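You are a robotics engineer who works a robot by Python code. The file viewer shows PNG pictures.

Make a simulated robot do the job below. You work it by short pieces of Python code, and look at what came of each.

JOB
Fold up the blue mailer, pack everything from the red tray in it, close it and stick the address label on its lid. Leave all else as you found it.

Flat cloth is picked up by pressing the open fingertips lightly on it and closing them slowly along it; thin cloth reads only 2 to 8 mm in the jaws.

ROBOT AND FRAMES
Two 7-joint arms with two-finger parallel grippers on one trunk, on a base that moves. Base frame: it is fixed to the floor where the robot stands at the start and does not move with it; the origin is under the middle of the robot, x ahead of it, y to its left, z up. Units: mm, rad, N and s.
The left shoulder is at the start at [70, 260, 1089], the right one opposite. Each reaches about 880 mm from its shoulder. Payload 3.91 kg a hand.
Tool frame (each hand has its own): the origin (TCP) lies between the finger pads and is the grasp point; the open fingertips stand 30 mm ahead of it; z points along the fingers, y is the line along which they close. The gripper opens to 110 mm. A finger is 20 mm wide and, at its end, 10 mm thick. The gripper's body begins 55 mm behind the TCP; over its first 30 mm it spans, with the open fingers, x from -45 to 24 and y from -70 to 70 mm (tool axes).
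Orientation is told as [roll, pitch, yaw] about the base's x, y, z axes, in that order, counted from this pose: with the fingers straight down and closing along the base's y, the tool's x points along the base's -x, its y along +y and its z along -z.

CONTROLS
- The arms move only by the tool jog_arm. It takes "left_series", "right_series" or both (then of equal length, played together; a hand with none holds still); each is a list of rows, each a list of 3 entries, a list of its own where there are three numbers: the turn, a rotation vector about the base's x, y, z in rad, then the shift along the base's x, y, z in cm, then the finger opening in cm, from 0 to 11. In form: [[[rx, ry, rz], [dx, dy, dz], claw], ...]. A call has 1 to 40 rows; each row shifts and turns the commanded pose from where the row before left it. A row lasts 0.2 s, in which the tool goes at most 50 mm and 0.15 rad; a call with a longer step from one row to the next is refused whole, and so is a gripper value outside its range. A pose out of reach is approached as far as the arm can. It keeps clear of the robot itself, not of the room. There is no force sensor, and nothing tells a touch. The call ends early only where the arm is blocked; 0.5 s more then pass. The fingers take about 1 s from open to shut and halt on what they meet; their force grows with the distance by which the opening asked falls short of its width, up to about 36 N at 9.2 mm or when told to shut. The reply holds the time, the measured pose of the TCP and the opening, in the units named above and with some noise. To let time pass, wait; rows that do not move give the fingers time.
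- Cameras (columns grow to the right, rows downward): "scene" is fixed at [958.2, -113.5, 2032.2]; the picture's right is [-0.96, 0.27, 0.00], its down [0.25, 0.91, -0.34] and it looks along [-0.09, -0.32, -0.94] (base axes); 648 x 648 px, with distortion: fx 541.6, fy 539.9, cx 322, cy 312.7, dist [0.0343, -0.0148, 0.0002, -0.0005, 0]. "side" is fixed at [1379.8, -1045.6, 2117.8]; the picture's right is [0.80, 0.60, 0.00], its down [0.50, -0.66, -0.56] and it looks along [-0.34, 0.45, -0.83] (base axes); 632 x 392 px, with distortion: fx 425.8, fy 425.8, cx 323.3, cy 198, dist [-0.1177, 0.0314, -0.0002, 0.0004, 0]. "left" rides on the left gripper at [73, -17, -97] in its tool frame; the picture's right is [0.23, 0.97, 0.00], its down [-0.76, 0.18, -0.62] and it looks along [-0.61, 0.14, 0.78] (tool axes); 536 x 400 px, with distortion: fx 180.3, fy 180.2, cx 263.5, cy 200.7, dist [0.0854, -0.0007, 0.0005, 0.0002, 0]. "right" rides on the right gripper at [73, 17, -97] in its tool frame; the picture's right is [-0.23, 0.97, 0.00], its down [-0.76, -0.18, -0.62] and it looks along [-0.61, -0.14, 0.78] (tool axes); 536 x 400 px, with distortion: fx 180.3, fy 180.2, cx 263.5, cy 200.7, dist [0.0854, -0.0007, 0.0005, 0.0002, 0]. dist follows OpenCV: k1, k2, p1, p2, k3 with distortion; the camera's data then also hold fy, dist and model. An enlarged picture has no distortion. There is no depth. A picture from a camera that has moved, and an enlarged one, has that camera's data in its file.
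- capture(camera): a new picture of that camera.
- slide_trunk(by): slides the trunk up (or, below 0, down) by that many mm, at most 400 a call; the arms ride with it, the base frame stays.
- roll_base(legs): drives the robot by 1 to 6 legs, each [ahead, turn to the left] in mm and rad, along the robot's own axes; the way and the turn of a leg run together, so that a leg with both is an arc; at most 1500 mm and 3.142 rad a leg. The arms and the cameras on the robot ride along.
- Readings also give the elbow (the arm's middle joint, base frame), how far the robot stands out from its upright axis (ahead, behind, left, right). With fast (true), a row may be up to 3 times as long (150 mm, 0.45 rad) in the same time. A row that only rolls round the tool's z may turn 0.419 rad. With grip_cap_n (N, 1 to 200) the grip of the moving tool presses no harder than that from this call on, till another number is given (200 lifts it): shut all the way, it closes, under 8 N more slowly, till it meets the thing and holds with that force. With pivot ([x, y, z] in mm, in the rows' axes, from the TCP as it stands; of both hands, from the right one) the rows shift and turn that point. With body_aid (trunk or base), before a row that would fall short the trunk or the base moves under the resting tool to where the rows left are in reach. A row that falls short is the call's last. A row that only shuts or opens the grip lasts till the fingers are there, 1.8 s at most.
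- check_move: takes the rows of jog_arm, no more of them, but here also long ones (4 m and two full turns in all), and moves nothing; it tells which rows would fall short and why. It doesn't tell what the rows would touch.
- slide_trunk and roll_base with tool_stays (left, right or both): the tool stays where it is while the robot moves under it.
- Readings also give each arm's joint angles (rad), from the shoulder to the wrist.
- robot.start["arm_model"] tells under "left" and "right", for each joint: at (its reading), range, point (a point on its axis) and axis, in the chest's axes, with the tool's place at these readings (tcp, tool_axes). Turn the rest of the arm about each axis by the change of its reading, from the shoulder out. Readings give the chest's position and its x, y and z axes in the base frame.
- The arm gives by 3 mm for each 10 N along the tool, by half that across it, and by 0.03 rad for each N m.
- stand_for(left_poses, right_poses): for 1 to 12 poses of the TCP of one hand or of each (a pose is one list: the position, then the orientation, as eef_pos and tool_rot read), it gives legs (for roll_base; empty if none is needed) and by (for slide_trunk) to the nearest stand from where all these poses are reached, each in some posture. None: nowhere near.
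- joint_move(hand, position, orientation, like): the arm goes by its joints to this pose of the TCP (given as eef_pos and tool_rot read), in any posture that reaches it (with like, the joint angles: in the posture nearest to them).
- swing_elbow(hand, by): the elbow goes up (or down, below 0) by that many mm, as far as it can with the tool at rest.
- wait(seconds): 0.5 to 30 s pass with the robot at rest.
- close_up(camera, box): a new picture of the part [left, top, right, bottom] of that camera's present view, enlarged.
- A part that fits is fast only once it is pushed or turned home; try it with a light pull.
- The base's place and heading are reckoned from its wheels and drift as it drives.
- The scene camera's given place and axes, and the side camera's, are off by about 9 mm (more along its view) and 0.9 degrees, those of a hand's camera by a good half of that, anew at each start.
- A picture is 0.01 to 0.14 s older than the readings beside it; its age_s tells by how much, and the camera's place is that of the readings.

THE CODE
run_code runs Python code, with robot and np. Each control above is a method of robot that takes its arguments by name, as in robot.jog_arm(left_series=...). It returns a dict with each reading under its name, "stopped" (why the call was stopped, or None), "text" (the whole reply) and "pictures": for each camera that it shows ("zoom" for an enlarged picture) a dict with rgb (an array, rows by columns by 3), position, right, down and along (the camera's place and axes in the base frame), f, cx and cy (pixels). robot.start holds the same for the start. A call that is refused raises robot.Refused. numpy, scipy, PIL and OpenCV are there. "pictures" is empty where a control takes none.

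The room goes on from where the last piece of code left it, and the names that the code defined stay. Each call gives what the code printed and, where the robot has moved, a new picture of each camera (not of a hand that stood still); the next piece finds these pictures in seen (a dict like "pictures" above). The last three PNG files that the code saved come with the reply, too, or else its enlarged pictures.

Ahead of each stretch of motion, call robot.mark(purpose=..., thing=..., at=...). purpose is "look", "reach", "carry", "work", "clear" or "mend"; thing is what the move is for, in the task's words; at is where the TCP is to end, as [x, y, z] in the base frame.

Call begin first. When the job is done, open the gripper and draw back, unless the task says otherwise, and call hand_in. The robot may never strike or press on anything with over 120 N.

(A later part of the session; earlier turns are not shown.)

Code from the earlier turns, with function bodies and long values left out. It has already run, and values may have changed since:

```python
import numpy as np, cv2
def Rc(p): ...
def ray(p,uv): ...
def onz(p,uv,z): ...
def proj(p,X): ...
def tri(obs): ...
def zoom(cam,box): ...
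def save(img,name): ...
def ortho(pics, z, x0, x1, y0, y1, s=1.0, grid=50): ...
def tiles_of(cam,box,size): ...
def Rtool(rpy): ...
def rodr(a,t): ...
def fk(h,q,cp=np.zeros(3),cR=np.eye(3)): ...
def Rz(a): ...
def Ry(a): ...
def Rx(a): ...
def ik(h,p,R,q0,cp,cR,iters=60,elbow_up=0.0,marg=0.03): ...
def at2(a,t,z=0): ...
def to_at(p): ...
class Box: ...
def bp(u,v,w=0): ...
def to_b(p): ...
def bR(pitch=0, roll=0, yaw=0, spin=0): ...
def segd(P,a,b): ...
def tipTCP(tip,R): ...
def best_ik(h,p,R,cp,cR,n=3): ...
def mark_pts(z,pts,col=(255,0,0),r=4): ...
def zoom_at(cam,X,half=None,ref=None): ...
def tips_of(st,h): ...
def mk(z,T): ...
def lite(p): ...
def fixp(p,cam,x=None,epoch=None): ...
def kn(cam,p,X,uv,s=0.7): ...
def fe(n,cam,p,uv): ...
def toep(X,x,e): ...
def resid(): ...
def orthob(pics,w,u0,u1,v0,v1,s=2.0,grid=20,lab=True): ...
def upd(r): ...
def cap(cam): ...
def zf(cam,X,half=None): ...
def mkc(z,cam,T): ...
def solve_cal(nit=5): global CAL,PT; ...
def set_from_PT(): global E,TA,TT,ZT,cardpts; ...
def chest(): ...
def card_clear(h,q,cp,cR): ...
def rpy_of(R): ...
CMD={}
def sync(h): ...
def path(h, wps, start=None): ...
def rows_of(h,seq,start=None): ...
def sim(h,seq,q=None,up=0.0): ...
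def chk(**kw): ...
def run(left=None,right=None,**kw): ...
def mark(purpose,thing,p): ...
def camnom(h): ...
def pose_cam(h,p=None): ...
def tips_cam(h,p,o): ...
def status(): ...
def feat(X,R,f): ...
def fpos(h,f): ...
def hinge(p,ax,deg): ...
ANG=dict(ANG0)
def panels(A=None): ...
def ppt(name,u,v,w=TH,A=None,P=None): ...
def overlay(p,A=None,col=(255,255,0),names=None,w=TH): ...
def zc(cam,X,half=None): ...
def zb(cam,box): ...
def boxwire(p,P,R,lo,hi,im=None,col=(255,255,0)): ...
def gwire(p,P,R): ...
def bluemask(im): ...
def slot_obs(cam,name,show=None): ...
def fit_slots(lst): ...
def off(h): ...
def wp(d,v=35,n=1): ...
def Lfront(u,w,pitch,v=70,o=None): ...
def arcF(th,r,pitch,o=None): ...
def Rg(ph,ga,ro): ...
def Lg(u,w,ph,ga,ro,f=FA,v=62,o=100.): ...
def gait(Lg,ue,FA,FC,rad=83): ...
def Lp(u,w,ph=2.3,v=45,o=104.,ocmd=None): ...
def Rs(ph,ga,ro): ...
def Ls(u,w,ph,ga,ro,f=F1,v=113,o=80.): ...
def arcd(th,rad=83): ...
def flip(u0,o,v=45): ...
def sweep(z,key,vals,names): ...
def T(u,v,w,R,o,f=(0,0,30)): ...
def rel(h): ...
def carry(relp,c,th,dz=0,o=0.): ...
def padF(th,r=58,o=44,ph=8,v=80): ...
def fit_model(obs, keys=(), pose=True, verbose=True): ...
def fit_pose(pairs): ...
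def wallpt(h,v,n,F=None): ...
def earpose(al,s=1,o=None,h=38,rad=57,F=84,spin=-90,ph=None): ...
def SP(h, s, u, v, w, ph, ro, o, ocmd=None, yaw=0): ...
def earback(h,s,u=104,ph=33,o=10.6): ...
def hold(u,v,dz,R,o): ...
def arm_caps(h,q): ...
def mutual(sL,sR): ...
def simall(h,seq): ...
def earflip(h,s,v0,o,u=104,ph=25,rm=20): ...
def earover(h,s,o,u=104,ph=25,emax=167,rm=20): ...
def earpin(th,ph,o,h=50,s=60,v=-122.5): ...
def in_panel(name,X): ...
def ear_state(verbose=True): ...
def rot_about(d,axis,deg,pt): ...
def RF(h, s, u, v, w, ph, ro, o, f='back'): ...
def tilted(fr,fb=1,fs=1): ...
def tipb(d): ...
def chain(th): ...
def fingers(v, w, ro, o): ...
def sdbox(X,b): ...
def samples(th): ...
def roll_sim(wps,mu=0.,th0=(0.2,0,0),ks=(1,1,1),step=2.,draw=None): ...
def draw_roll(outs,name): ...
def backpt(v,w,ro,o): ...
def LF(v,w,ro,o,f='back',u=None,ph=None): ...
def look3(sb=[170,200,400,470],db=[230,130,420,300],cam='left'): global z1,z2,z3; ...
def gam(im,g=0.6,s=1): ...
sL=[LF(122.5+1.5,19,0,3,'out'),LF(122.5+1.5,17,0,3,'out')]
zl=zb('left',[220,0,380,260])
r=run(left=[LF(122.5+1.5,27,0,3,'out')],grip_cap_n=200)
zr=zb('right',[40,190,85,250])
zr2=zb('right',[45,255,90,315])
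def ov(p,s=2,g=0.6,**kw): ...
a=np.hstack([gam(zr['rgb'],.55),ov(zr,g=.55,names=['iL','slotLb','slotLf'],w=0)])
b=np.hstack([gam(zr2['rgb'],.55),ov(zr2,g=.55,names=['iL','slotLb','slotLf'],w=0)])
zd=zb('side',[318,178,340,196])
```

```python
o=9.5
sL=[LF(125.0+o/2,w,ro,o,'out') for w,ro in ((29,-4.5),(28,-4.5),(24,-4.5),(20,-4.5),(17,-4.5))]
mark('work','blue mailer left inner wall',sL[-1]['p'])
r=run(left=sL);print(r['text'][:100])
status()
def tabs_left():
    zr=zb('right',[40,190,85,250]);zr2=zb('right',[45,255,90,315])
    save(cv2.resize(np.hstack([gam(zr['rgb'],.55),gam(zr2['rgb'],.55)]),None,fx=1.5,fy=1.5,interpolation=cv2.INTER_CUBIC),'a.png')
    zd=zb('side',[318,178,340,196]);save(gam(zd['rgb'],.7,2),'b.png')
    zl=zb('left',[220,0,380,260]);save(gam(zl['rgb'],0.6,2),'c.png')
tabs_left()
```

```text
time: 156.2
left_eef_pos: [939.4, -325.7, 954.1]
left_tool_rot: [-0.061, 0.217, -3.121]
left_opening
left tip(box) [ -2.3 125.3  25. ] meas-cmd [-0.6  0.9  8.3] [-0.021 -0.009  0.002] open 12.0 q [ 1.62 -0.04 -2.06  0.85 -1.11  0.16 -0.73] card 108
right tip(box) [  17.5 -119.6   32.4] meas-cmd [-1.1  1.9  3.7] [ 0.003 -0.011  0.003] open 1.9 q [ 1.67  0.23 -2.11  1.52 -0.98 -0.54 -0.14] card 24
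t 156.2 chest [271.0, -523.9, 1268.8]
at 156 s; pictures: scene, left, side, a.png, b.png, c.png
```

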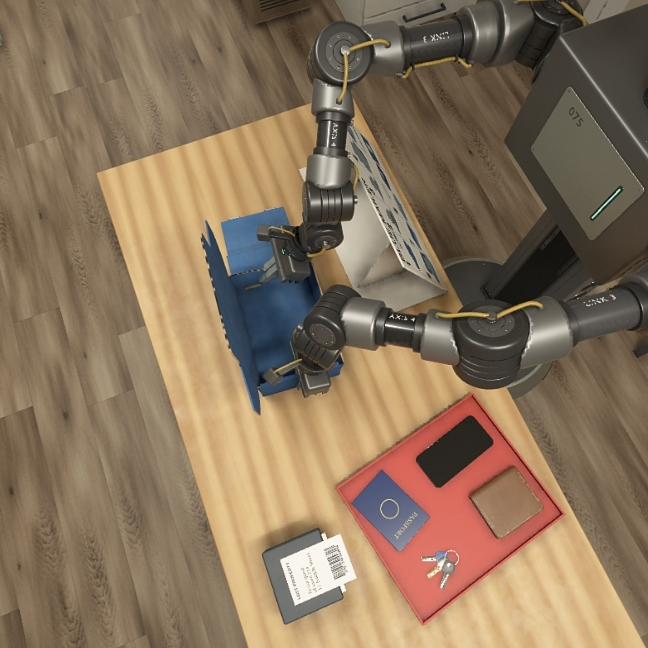

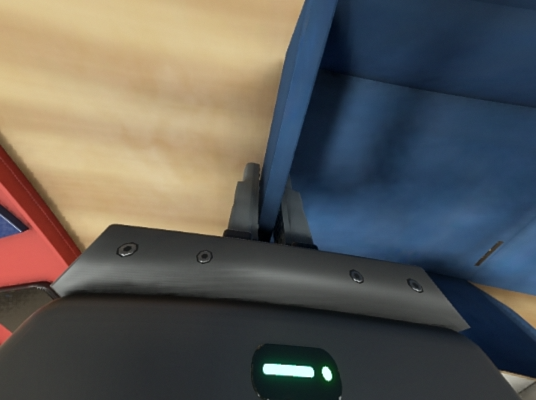

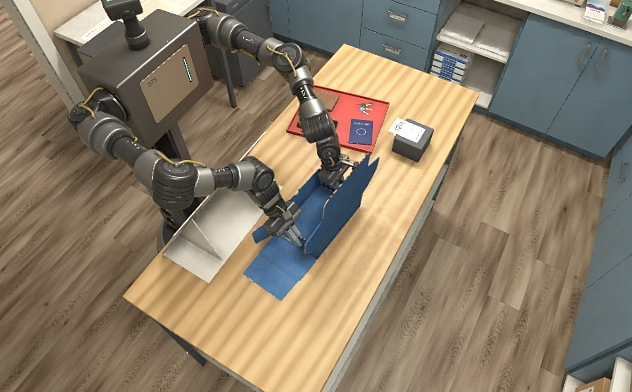

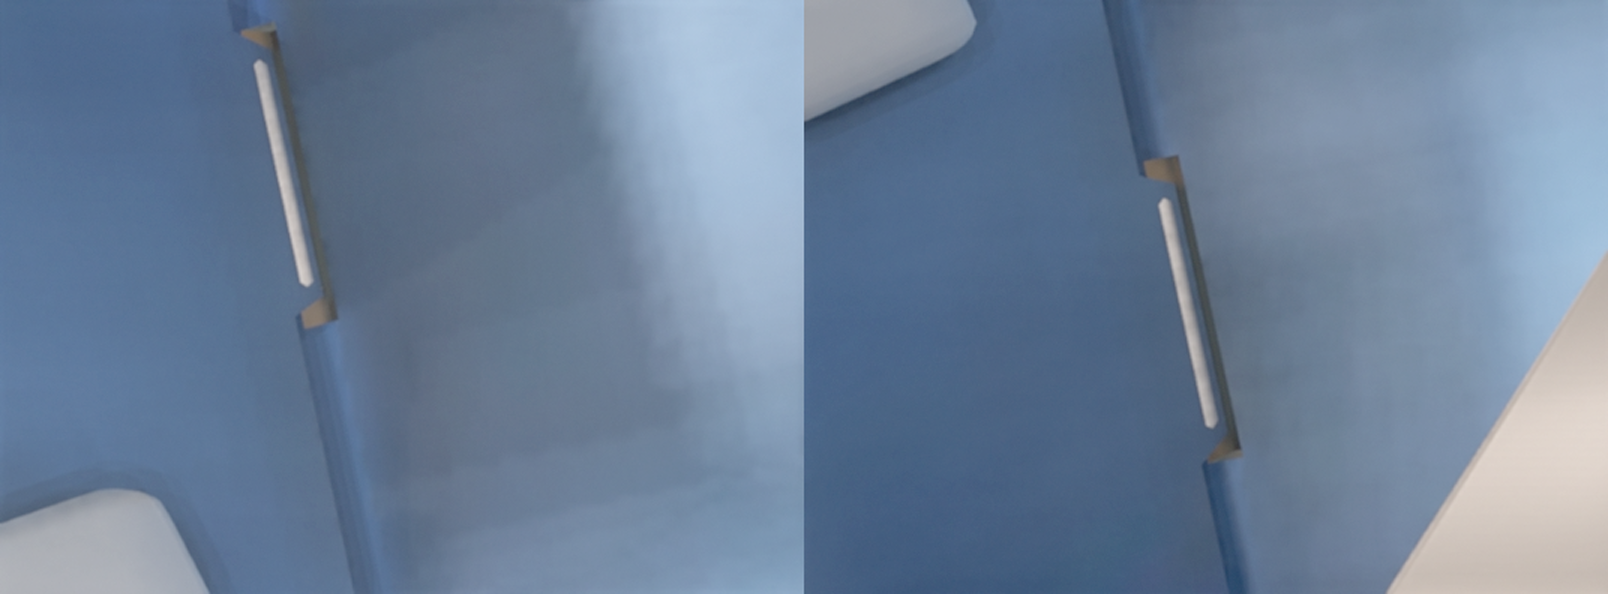

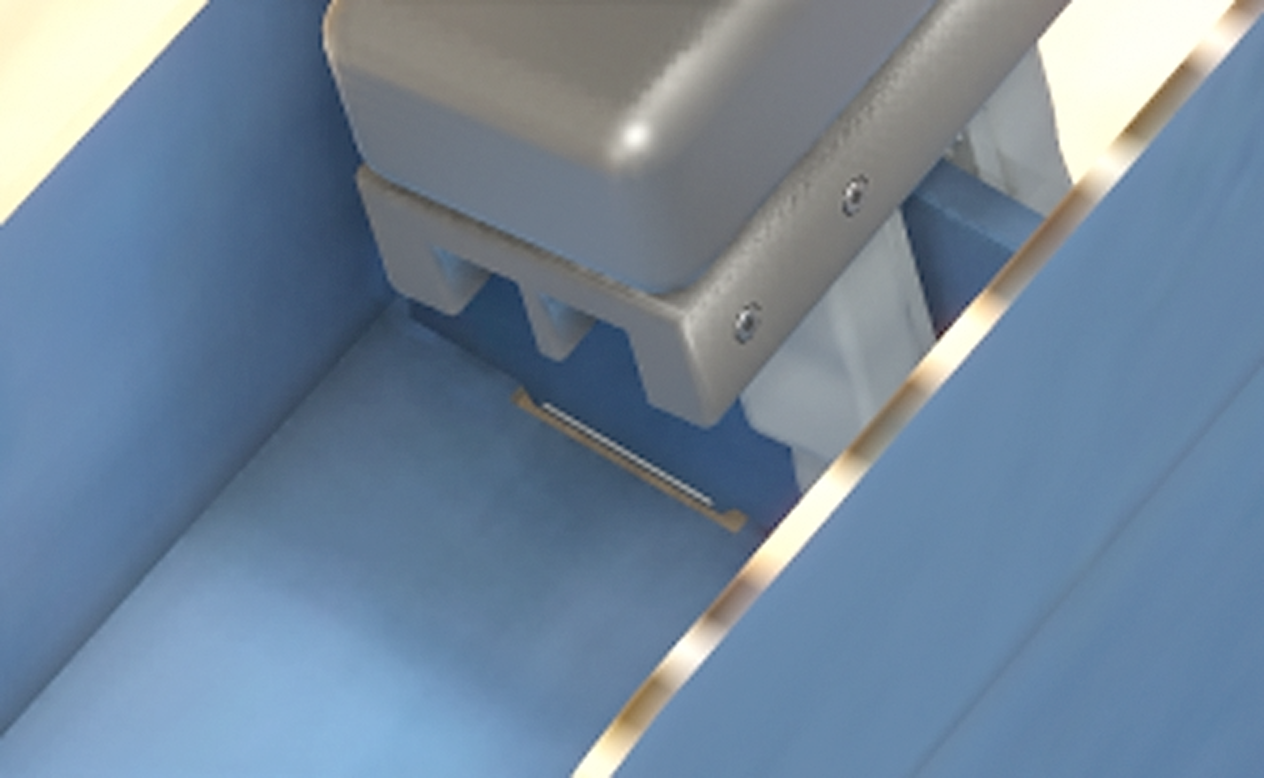

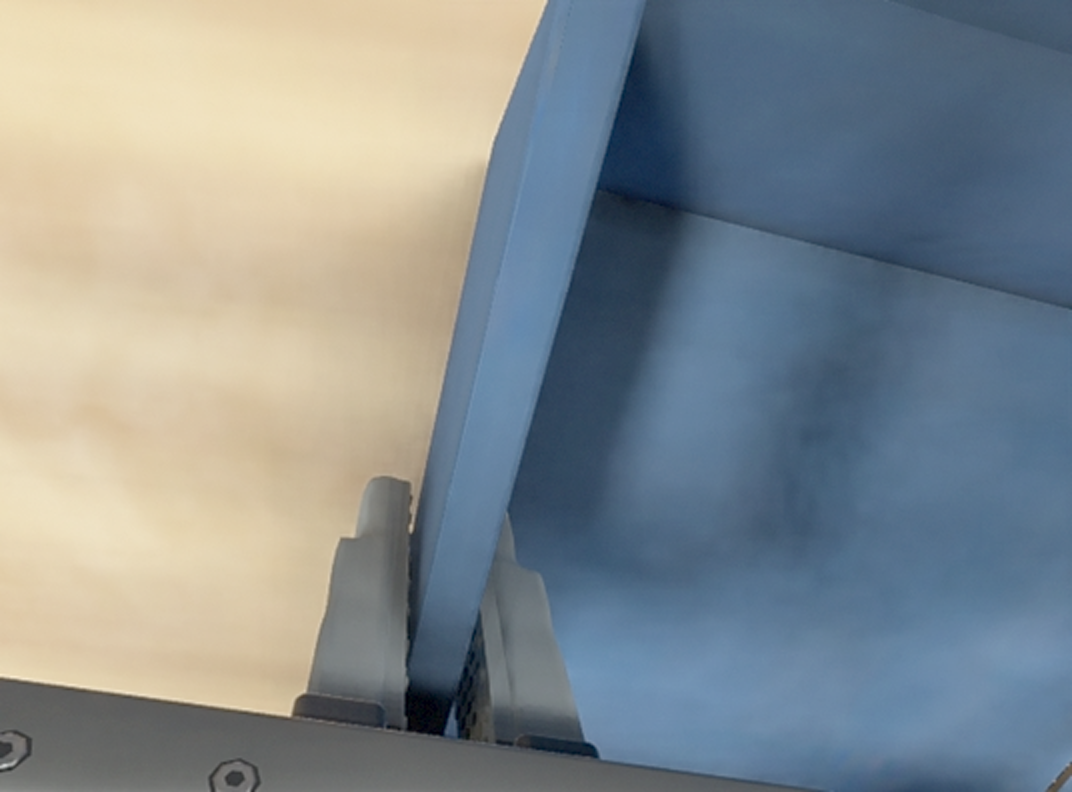

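```python
zd=zb('side',[332,178,346,190]);save(gam(zd['rgb'],.7,2),'a.png')
zs=zb('scene',[252,375,292,415]);save(gam(zs['rgb'],.6,1.5),'b.png')
zl=zb('left',[280,0,350,60]);save(gam(zl['rgb'],0.6,2),'c.png')
print(zd['f'],zs['f'],to_b(zd['position']),to_b(zs['position']),to_b(zl['position']))
```

```text
6096.3 8398.7 [ 447.249 -584.034 1213.207] [  29.799  356.706 1121.693] [ 42.278 135.327 165.819]
at 156 s; pictures: a.png, b.png, c.png
```

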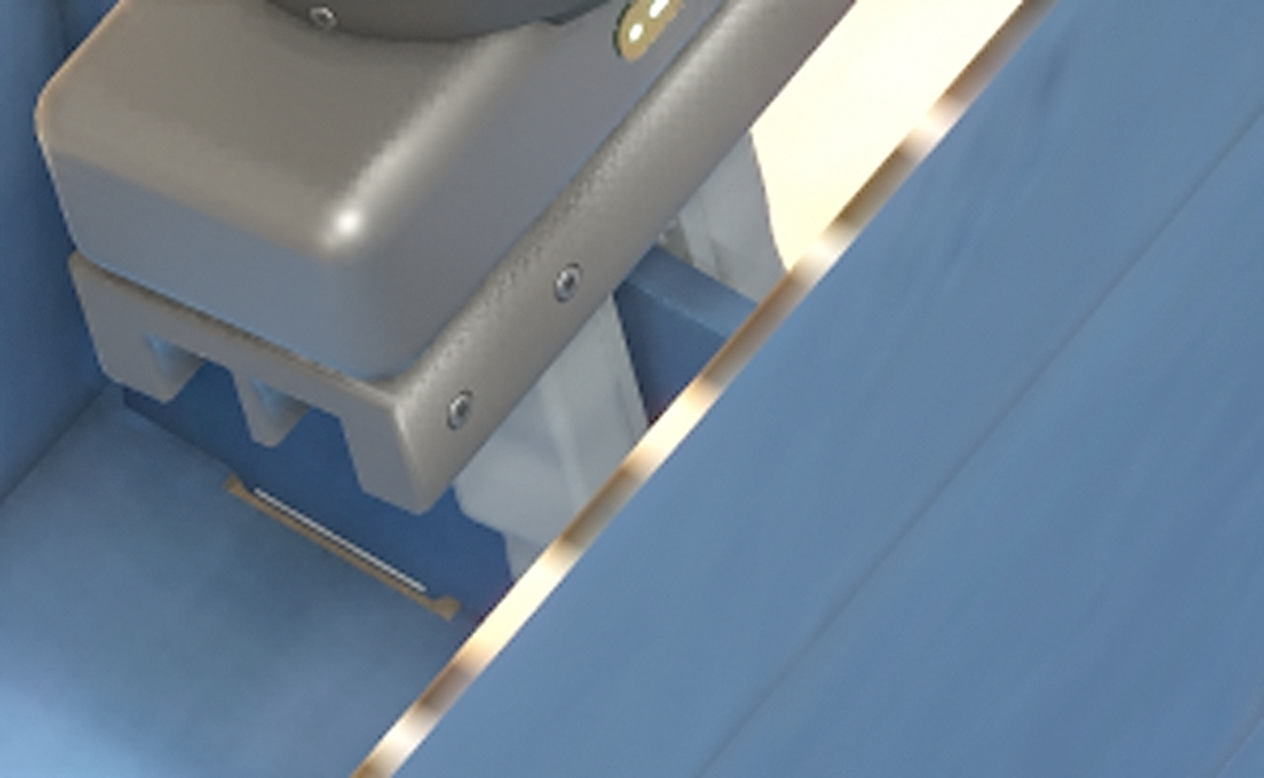

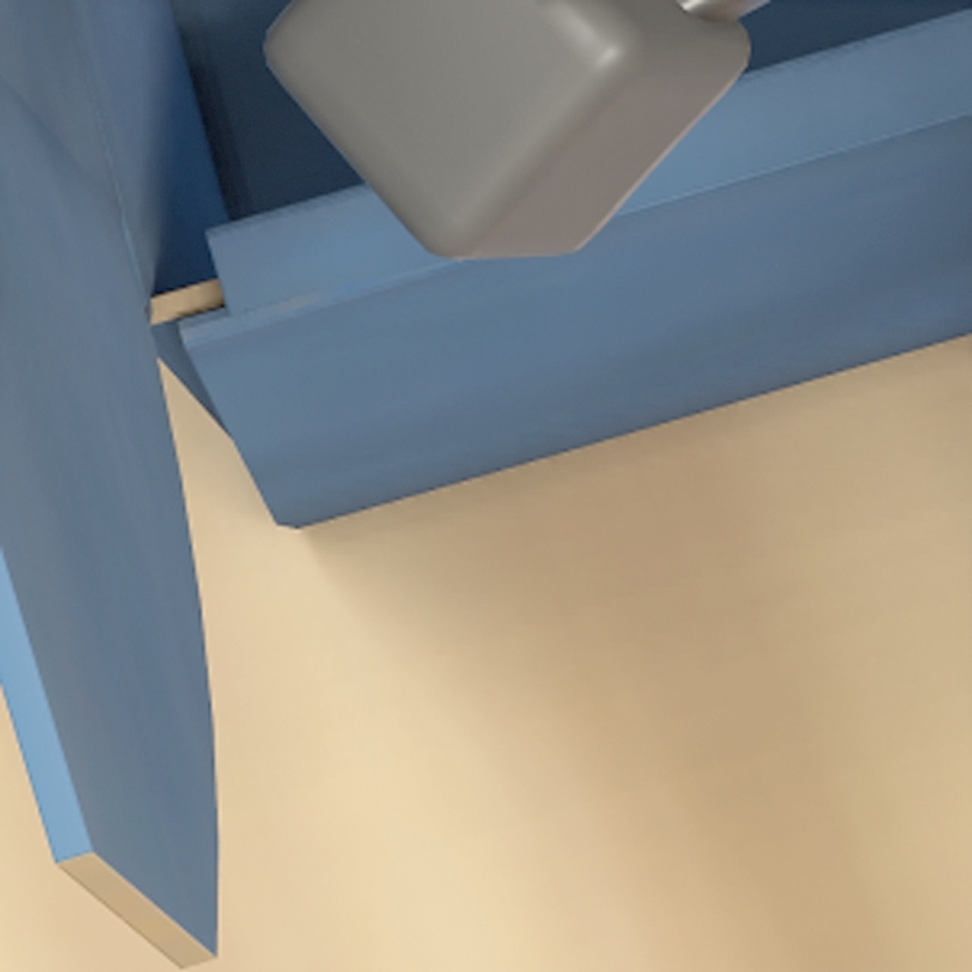

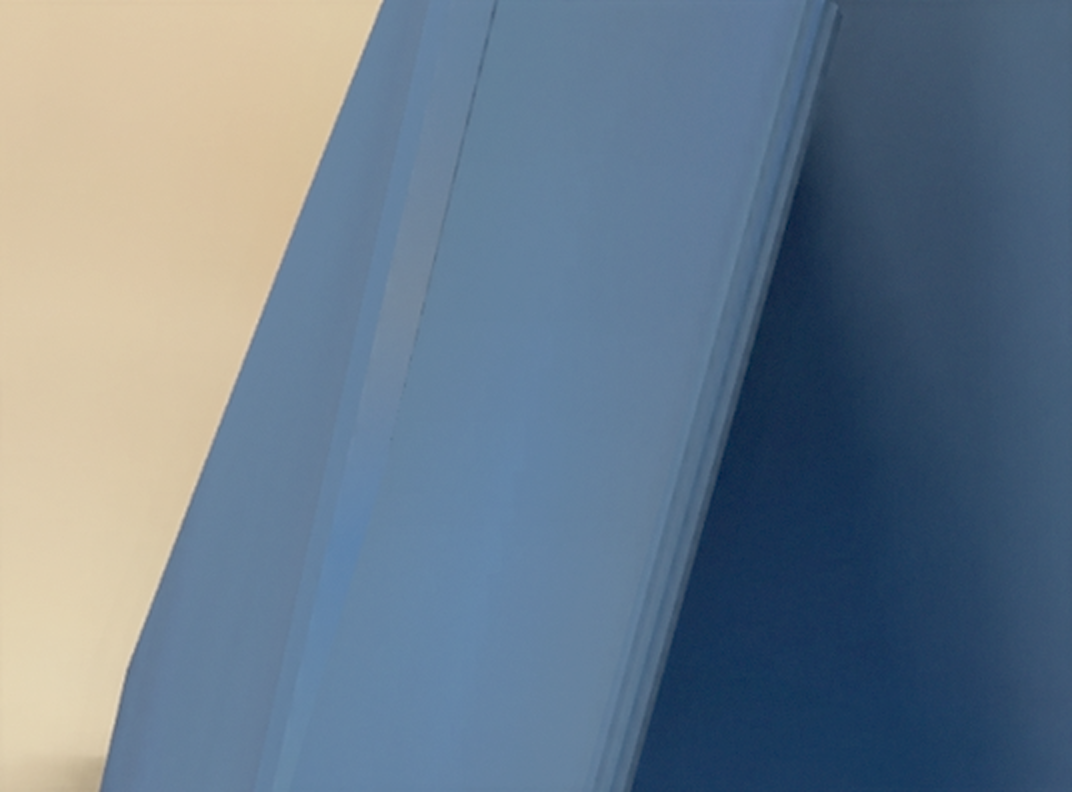

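```python
o=9.5
sL=[LF(124.6+o/2,w,ro,o,'out',ph=ph,u=u) for w,ro,ph,u in ((13,-4,15,1),(9,-3.7,18,4),(5,-3.7,20,6),(1,-3.7,20,6),(-3,-3.7,20,6))]
print(simall('left',sL),mutual(sL,[]))
r=run(left=sL,grip_cap_n=11);print(r['text'][:100])
status()
tabs_left()
```

```text
([104, 104, 102, 101, 100], 0, array([ 1.58,  0.03, -2.05,  1.  , -1.  , -0.05, -0.66])) [92, 93, 93, 93, 94]
time: 157.4
left_eef_pos: [942.1, -324.3, 943.2]
left_tool_rot: [-0.049, 0.328, -3.125]
left_opening
left tip(box) [  4.  124.7  14.5] meas-cmd [-1.3  0.5 18. ] [-0.019  0.022  0.002] open 11.7 q [ 1.6   0.04 -2.03  1.   -1.02 -0.01 -0.67] card 108
right tip(box) [  16.9 -120.    32.4] meas-cmd [-1.6  1.5  3.7] [ 0.004 -0.011  0.003] open 1.9 q [ 1.66  0.23 -2.11  1.52 -0.97 -0.54 -0.15] card 24
t 157.4 chest [268.8, -524.2, 1270.3]
at 158 s; pictures: scene, left, side, a.png, b.png, c.png
```

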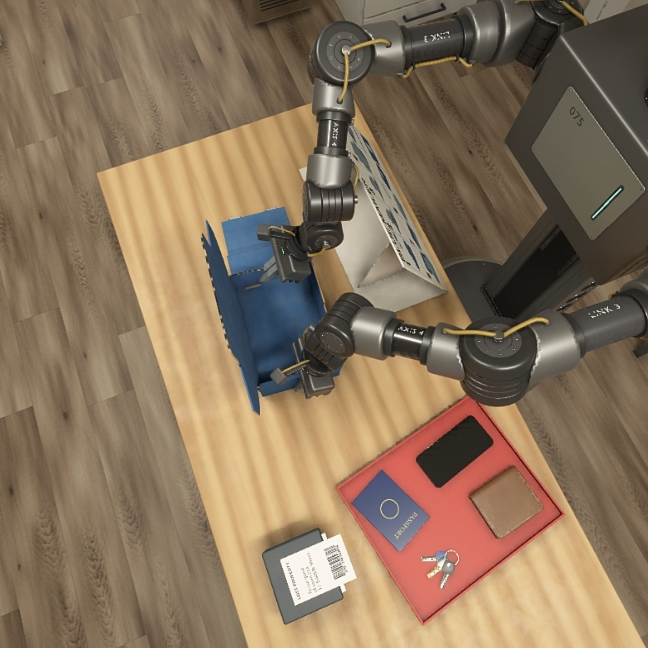

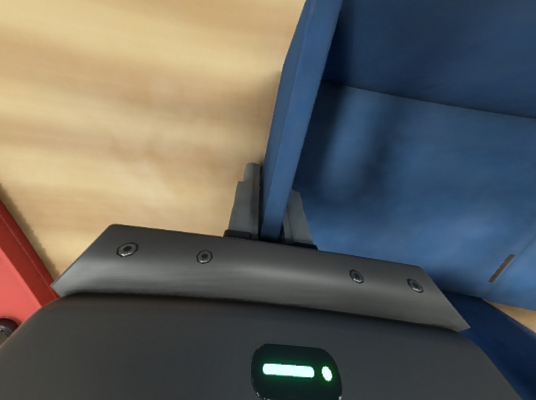

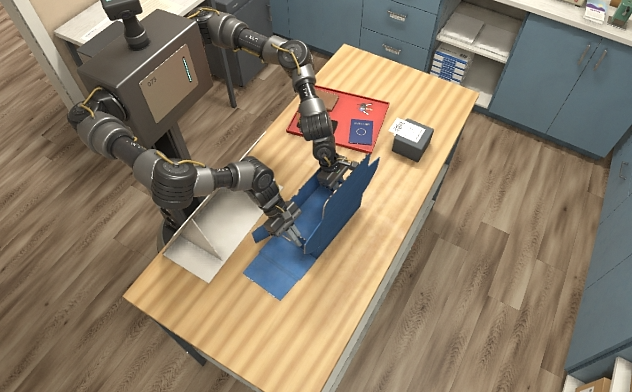

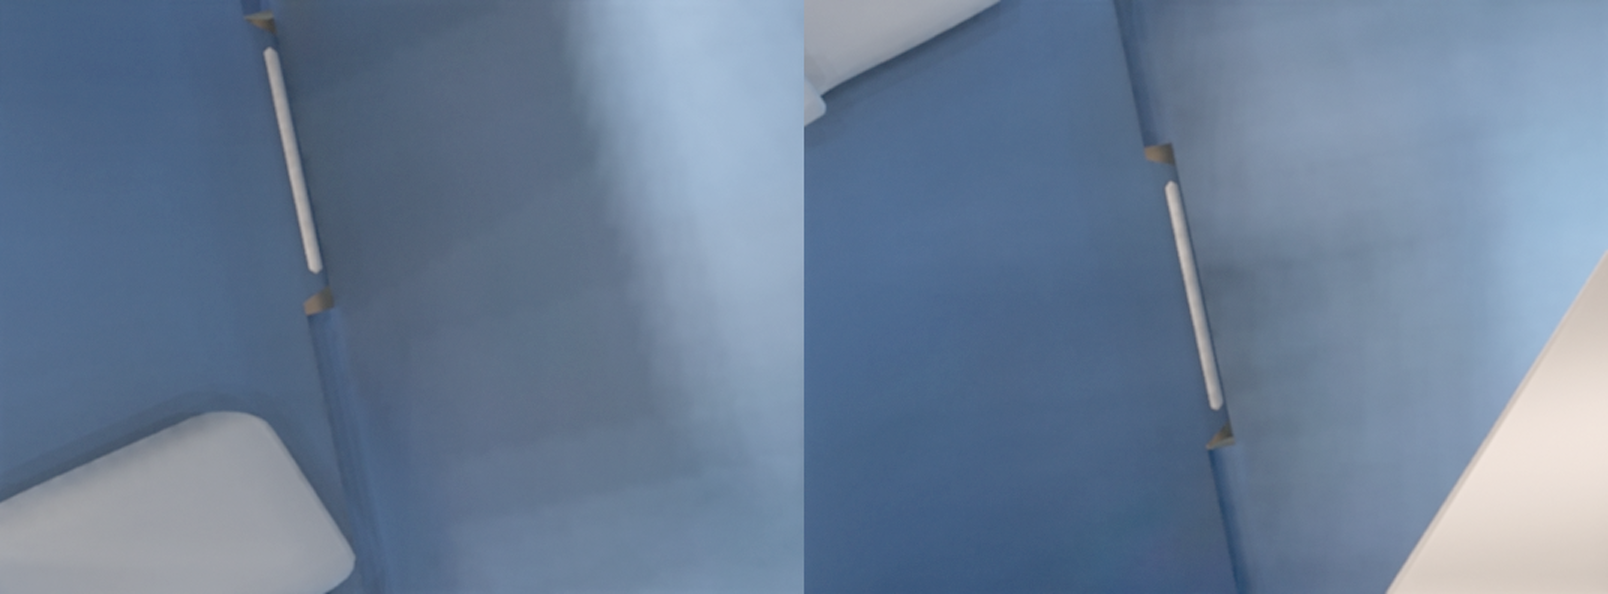

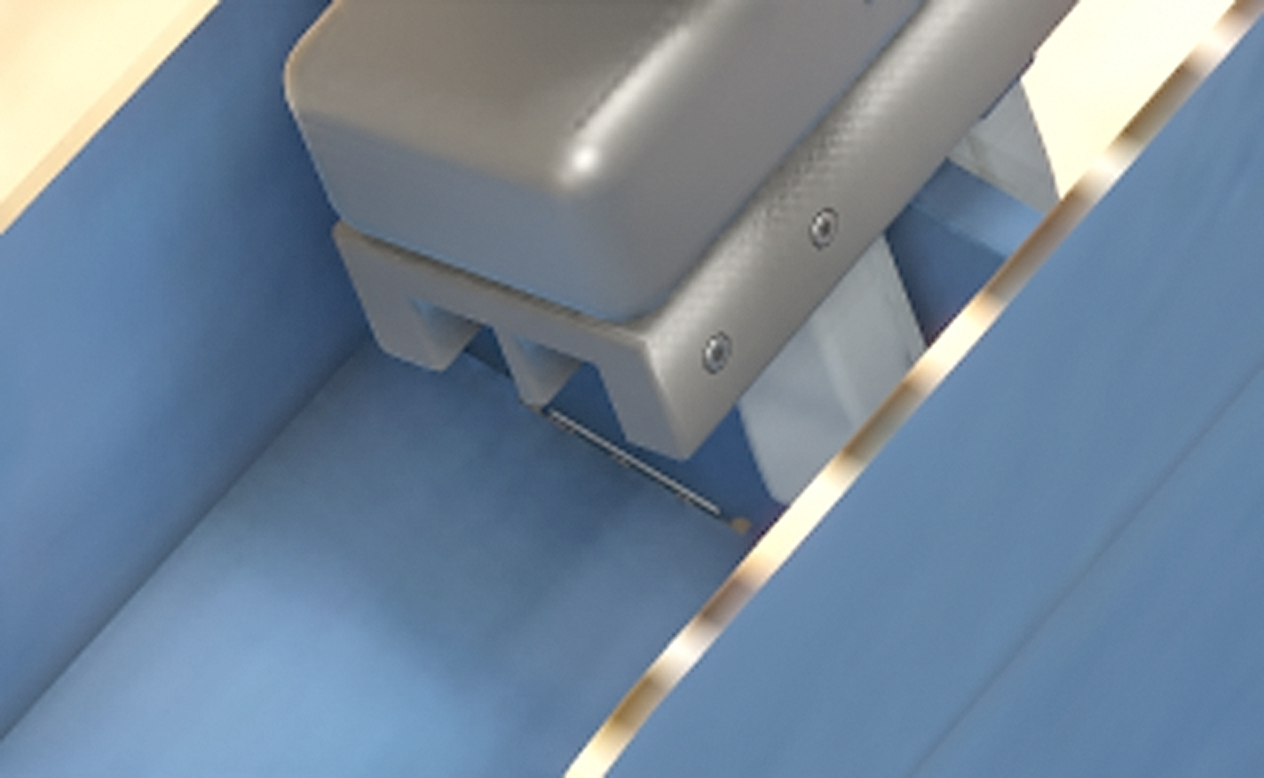

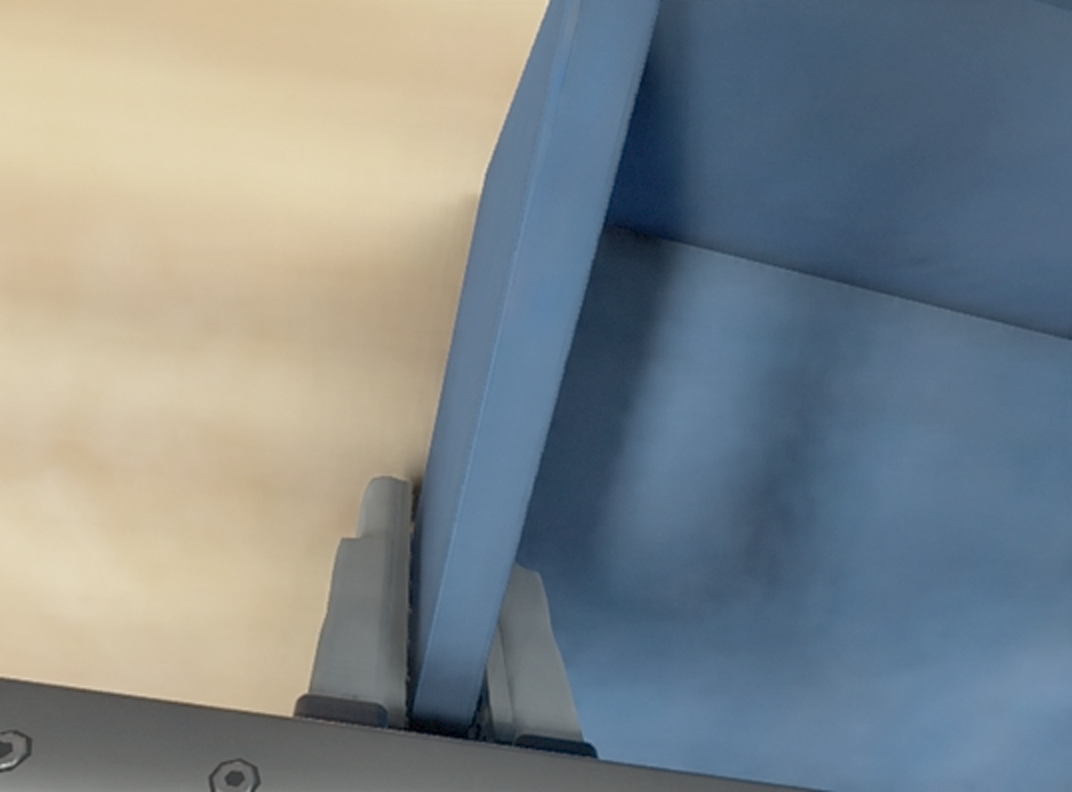

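```python
sL=[LF(124.6+o/2,w,-3.7,o,'out',ph=20,u=6) for w in (-6,-9)]
r=run(left=sL);print(r['text'][:100])
status()
tabs_left()
```

```text
time: 158.8
left_eef_pos: [941.8, -325.4, 941.3]
left_tool_rot: [-0.046, 0.316, -3.124]
left_opening
left tip(box) [  3.7 123.3  12.2] meas-cmd [-1.2 -0.8 21.8] [-0.023  0.034  0.002] open 11.5 q [ 1.6   0.03 -2.04  0.98 -1.03  0.01 -0.68] card 106
right tip(box) [  16.4 -122.6   32.7] meas-cmd [-2.  -1.1  4. ] [ 0.    -0.009  0.003] open 1.9 q [ 1.66  0.23 -2.11  1.52 -0.97 -0.54 -0.14] card 24
t 158.8 chest [268.1, -525.6, 1270.2]
at 159 s; pictures: scene, side, a.png, b.png, c.png
```

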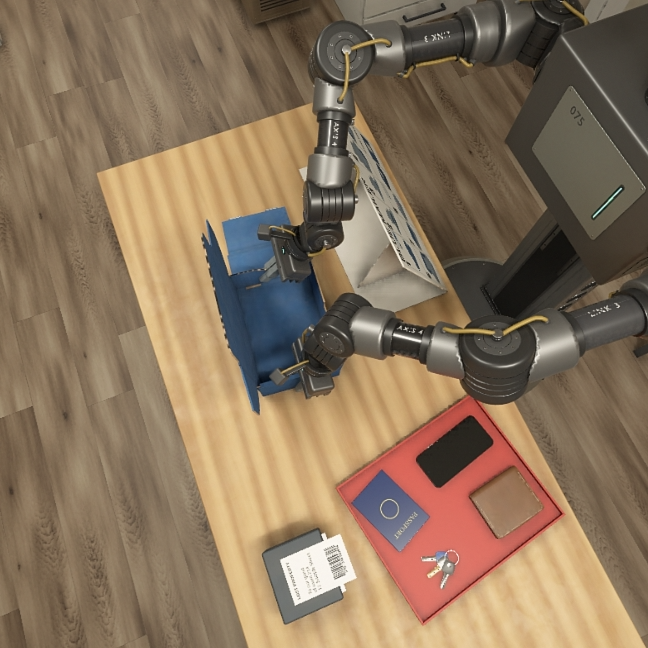

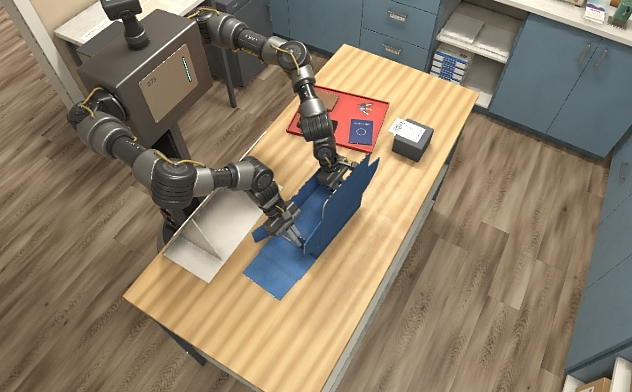

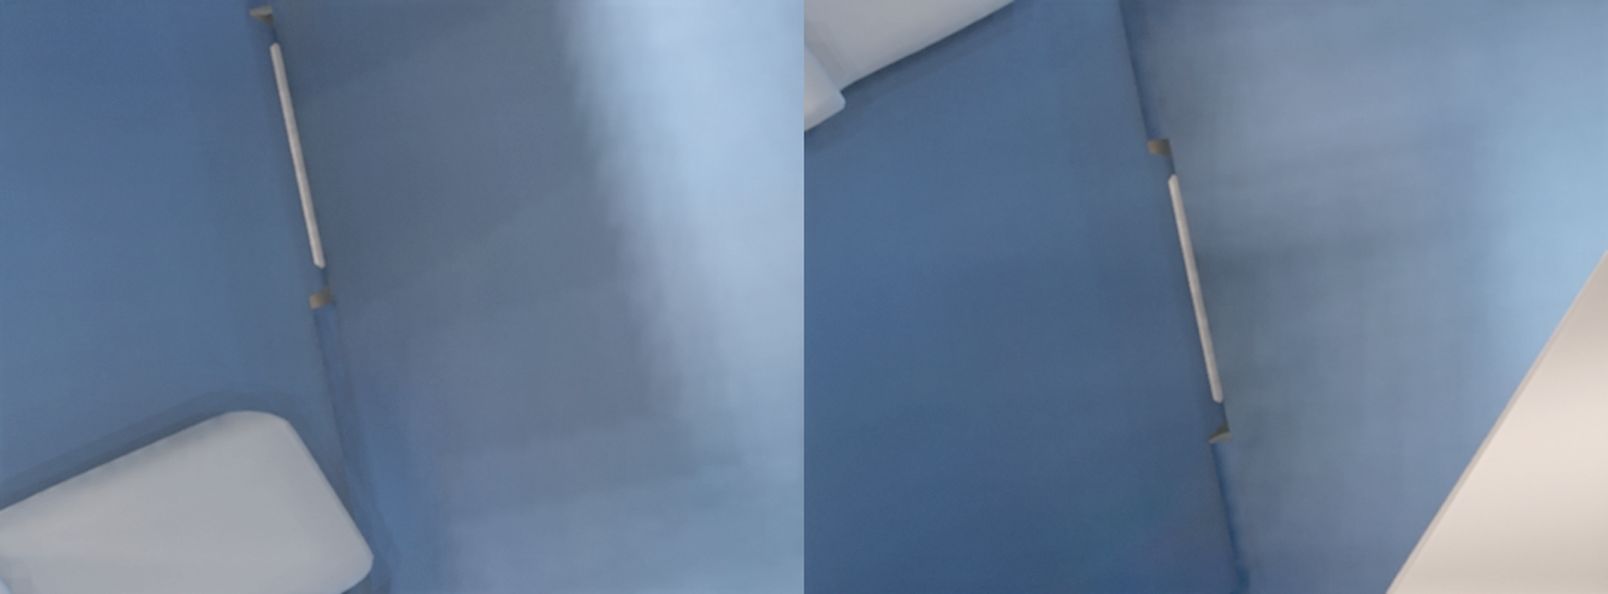

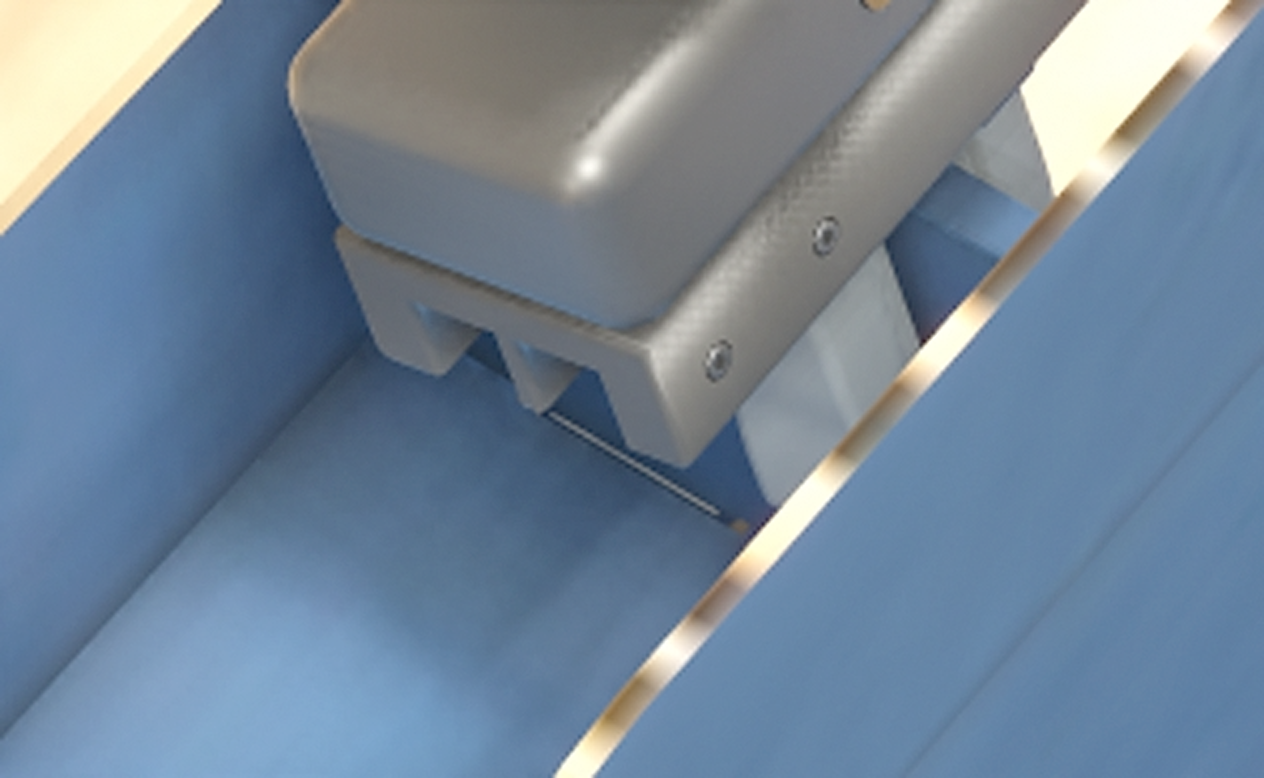

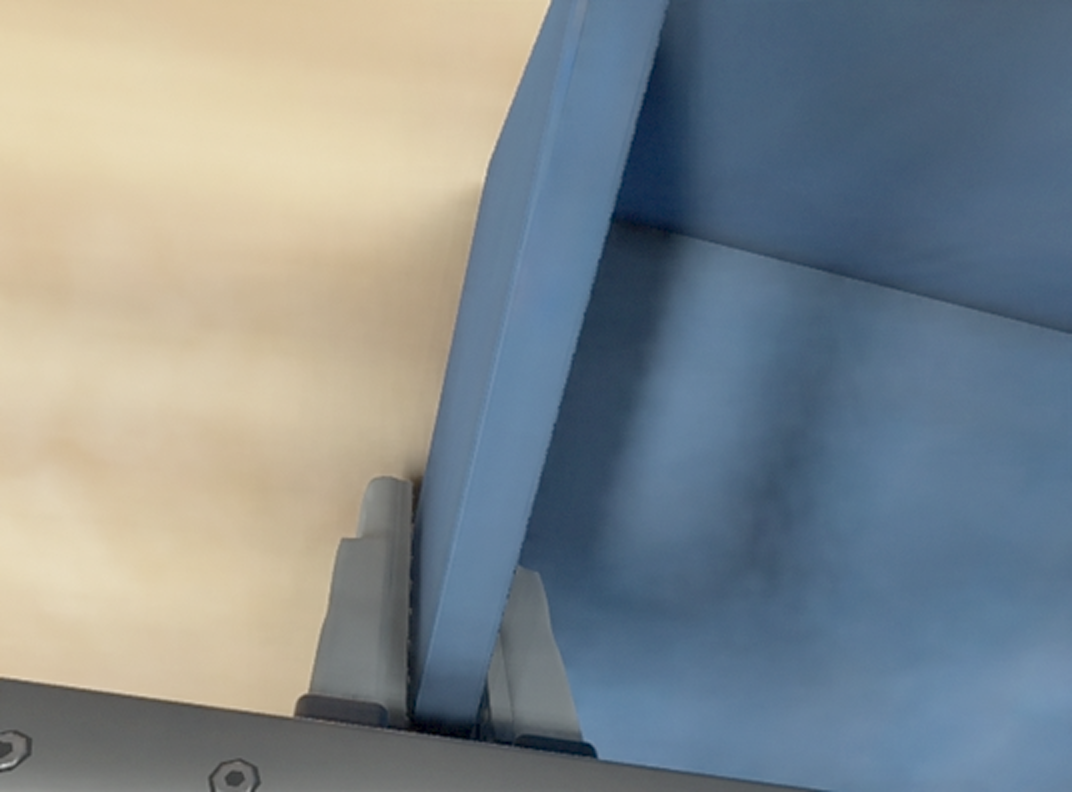

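```python
STD=('time','left_','right_','left joints','right joints','trunk travel','robot x','stands out','chest ')
def extra(r):
    e=[l for l in r['text'].split('\n') if not l.startswith(STD)]
    if e: print('EXTRA:',e)
_upd=upd
def upd(r):
    extra(r);return _upd(r)
d=dict(CMD['left']);d['o']=20.;d['p']=d['p']+[0,0,2]
r=run(left=[d,d],grip_cap_n=200)
status()
tabs_left()
```

```text
left tip(box) [  0.4 125.3  10.7] meas-cmd [-4.2  1.  18.5] [-0.019  0.051  0.003] open 20.5 q [ 1.6   0.02 -2.04  0.96 -1.04  0.03 -0.69] card 107
right tip(box) [  16.3 -122.6   32.7] meas-cmd [-2.1 -1.   4. ] [ 0.    -0.009  0.003] open 1.9 q [ 1.67  0.23 -2.11  1.52 -0.98 -0.54 -0.14] card 25
t 159.5 chest [270.4, -524.6, 1269.9]
at 160 s; pictures: scene, left, side, a.png, b.png, c.png
```

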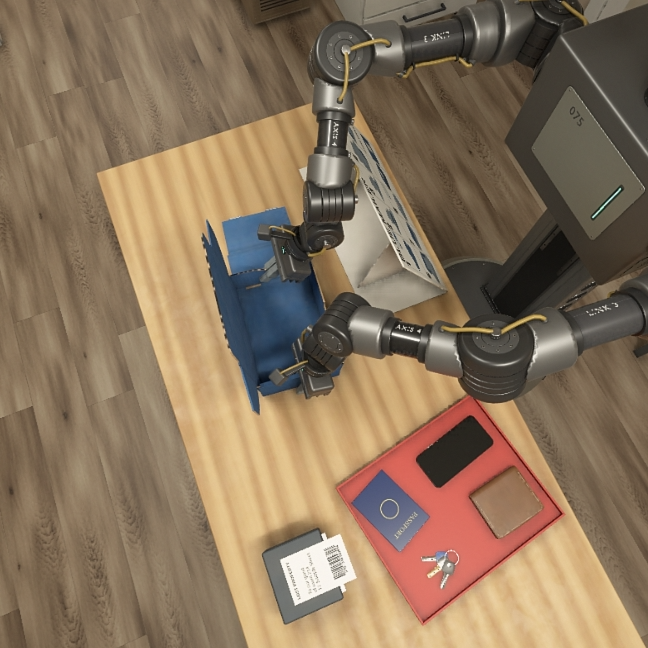

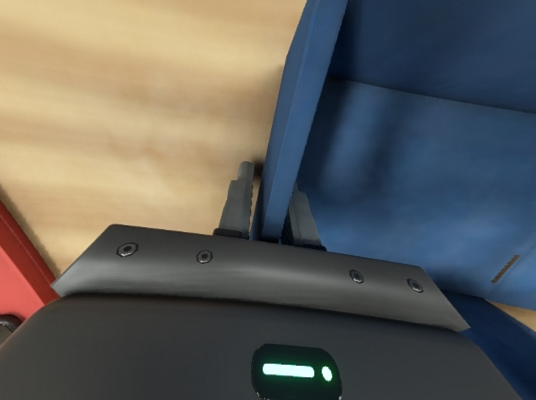

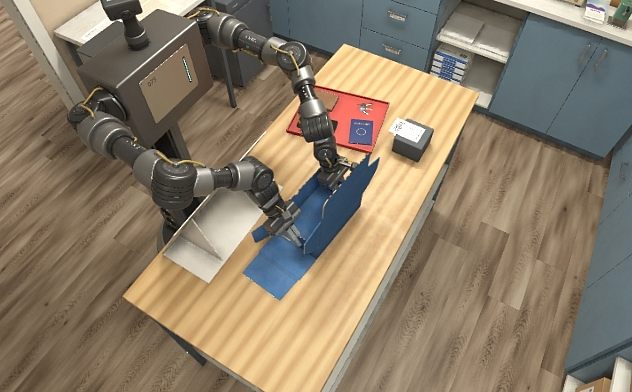

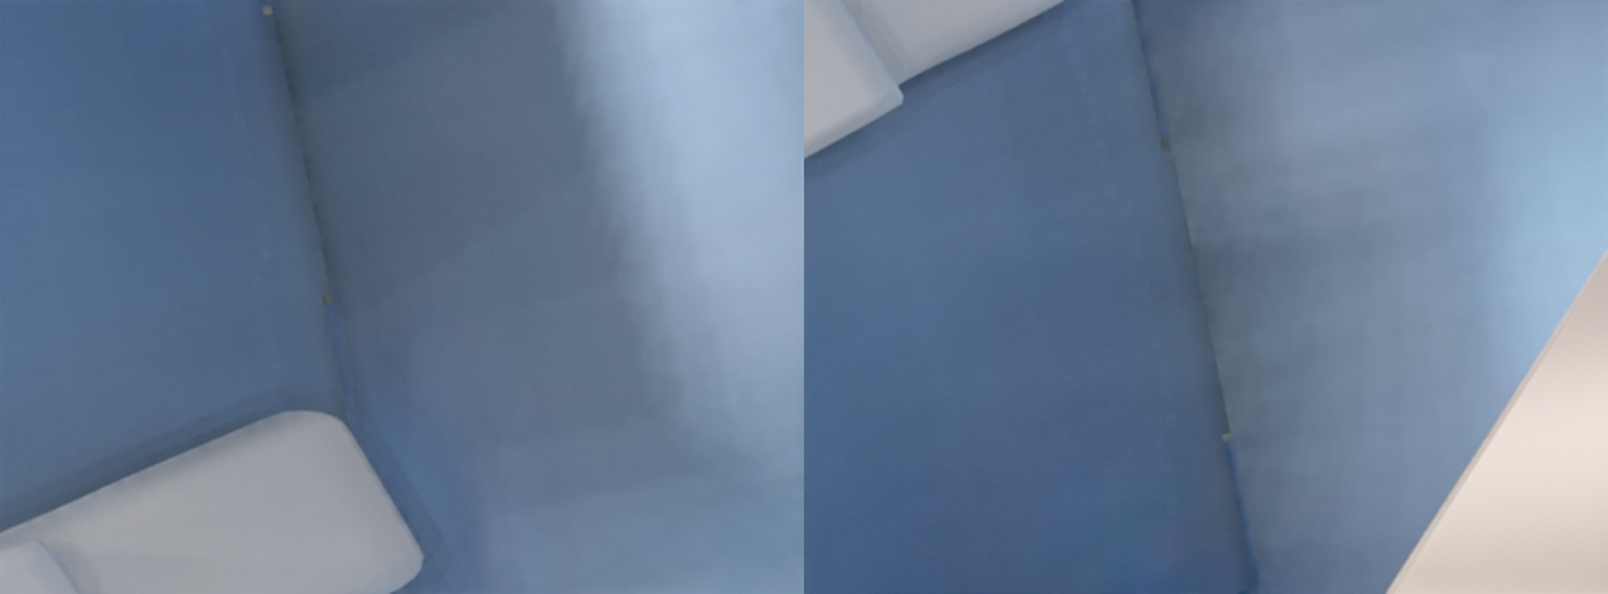

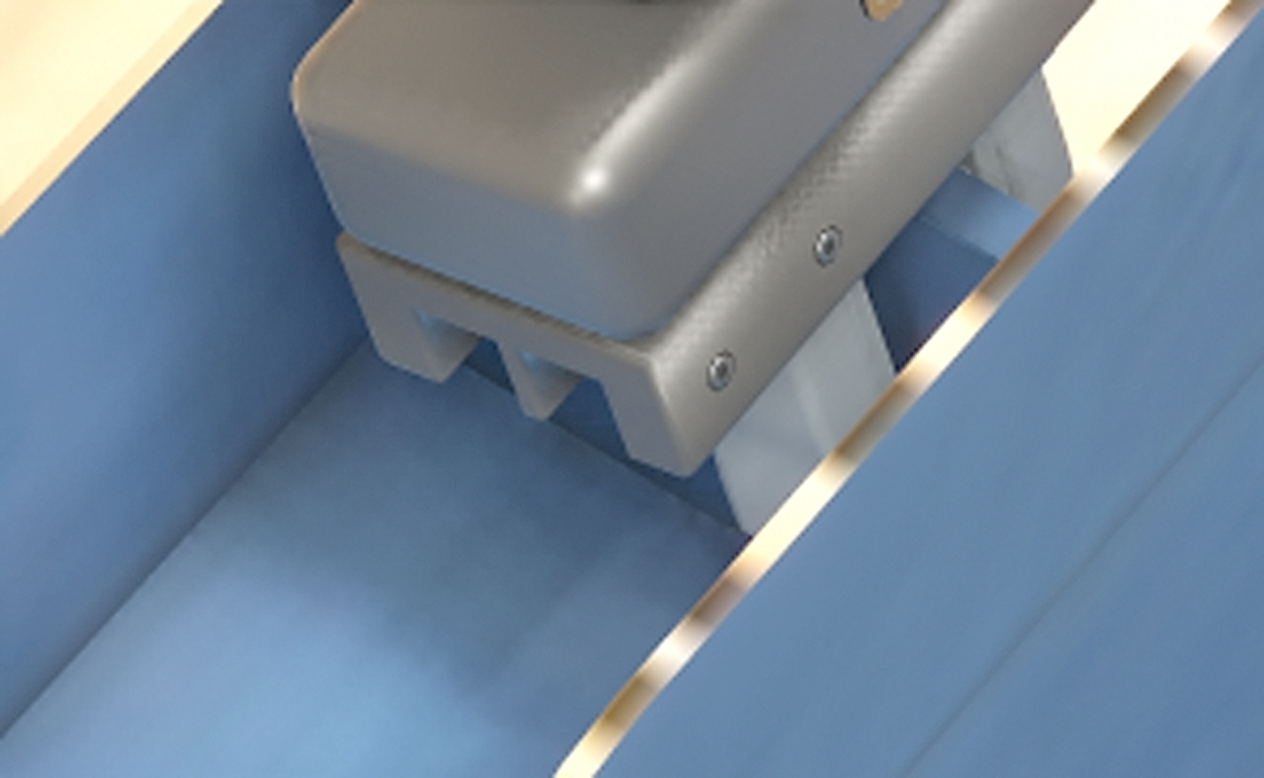

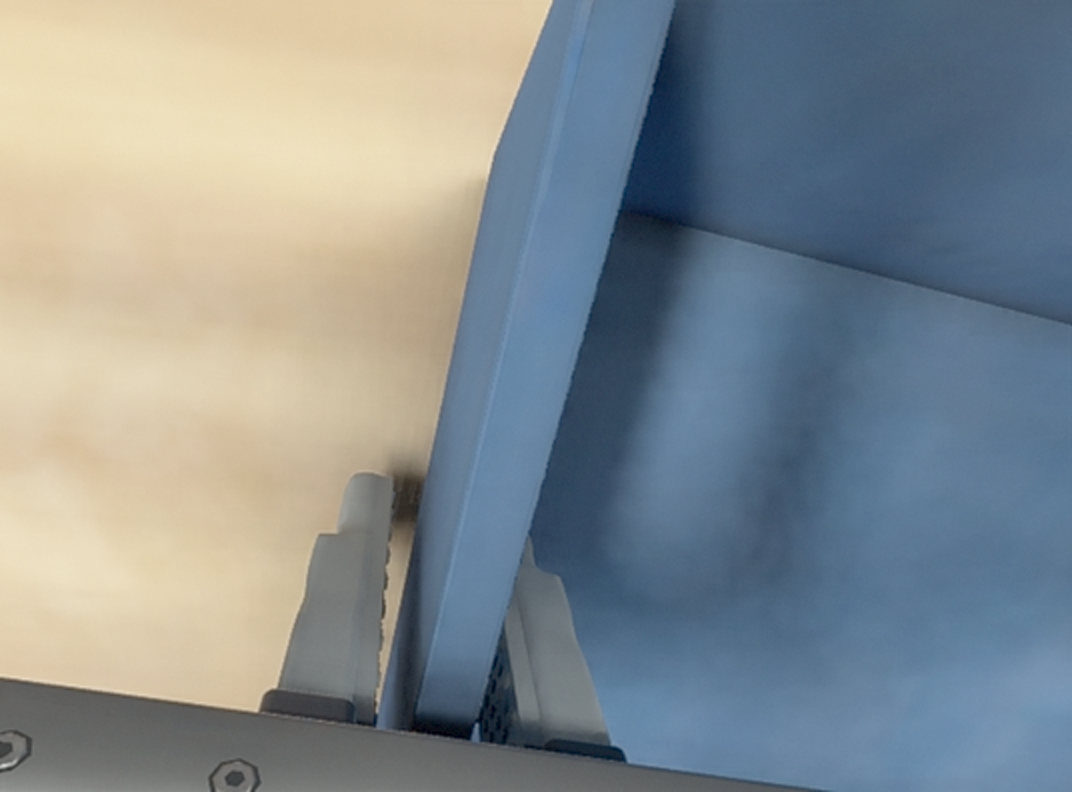

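```python
o=20
sL=[LF(v+o/2,w,ro,o,'out',ph=ph,u=u) for v,w,ro,ph,u in ((124,4,-3,20,6),(123.5,14,-2,19,4),(122.5,24,-1,17,1),(122,34,0,15,-3))]
mark('clear','blue mailer left side wall',sL[-1]['p'])
r=run(left=sL)
status()
tabs_left()
```

```text
left tip(box) [ -2.7 124.7  35.8] meas-cmd [0.2 2.8 1.8] [-0.002 -0.001  0.002] open 20.5 q [ 1.64  0.06 -1.99  1.01 -1.08  0.08 -0.68] card 125
right tip(box) [  16.3 -120.9   33.5] meas-cmd [-2.2  0.7  4.9] [-0.    -0.008  0.002] open 1.9 q [ 1.67  0.23 -2.1   1.53 -0.98 -0.54 -0.13] card 26
t 161.3 chest [272.5, -523.6, 1269.7]
at 161 s; pictures: scene, left, side, a.png, b.png, c.png
```

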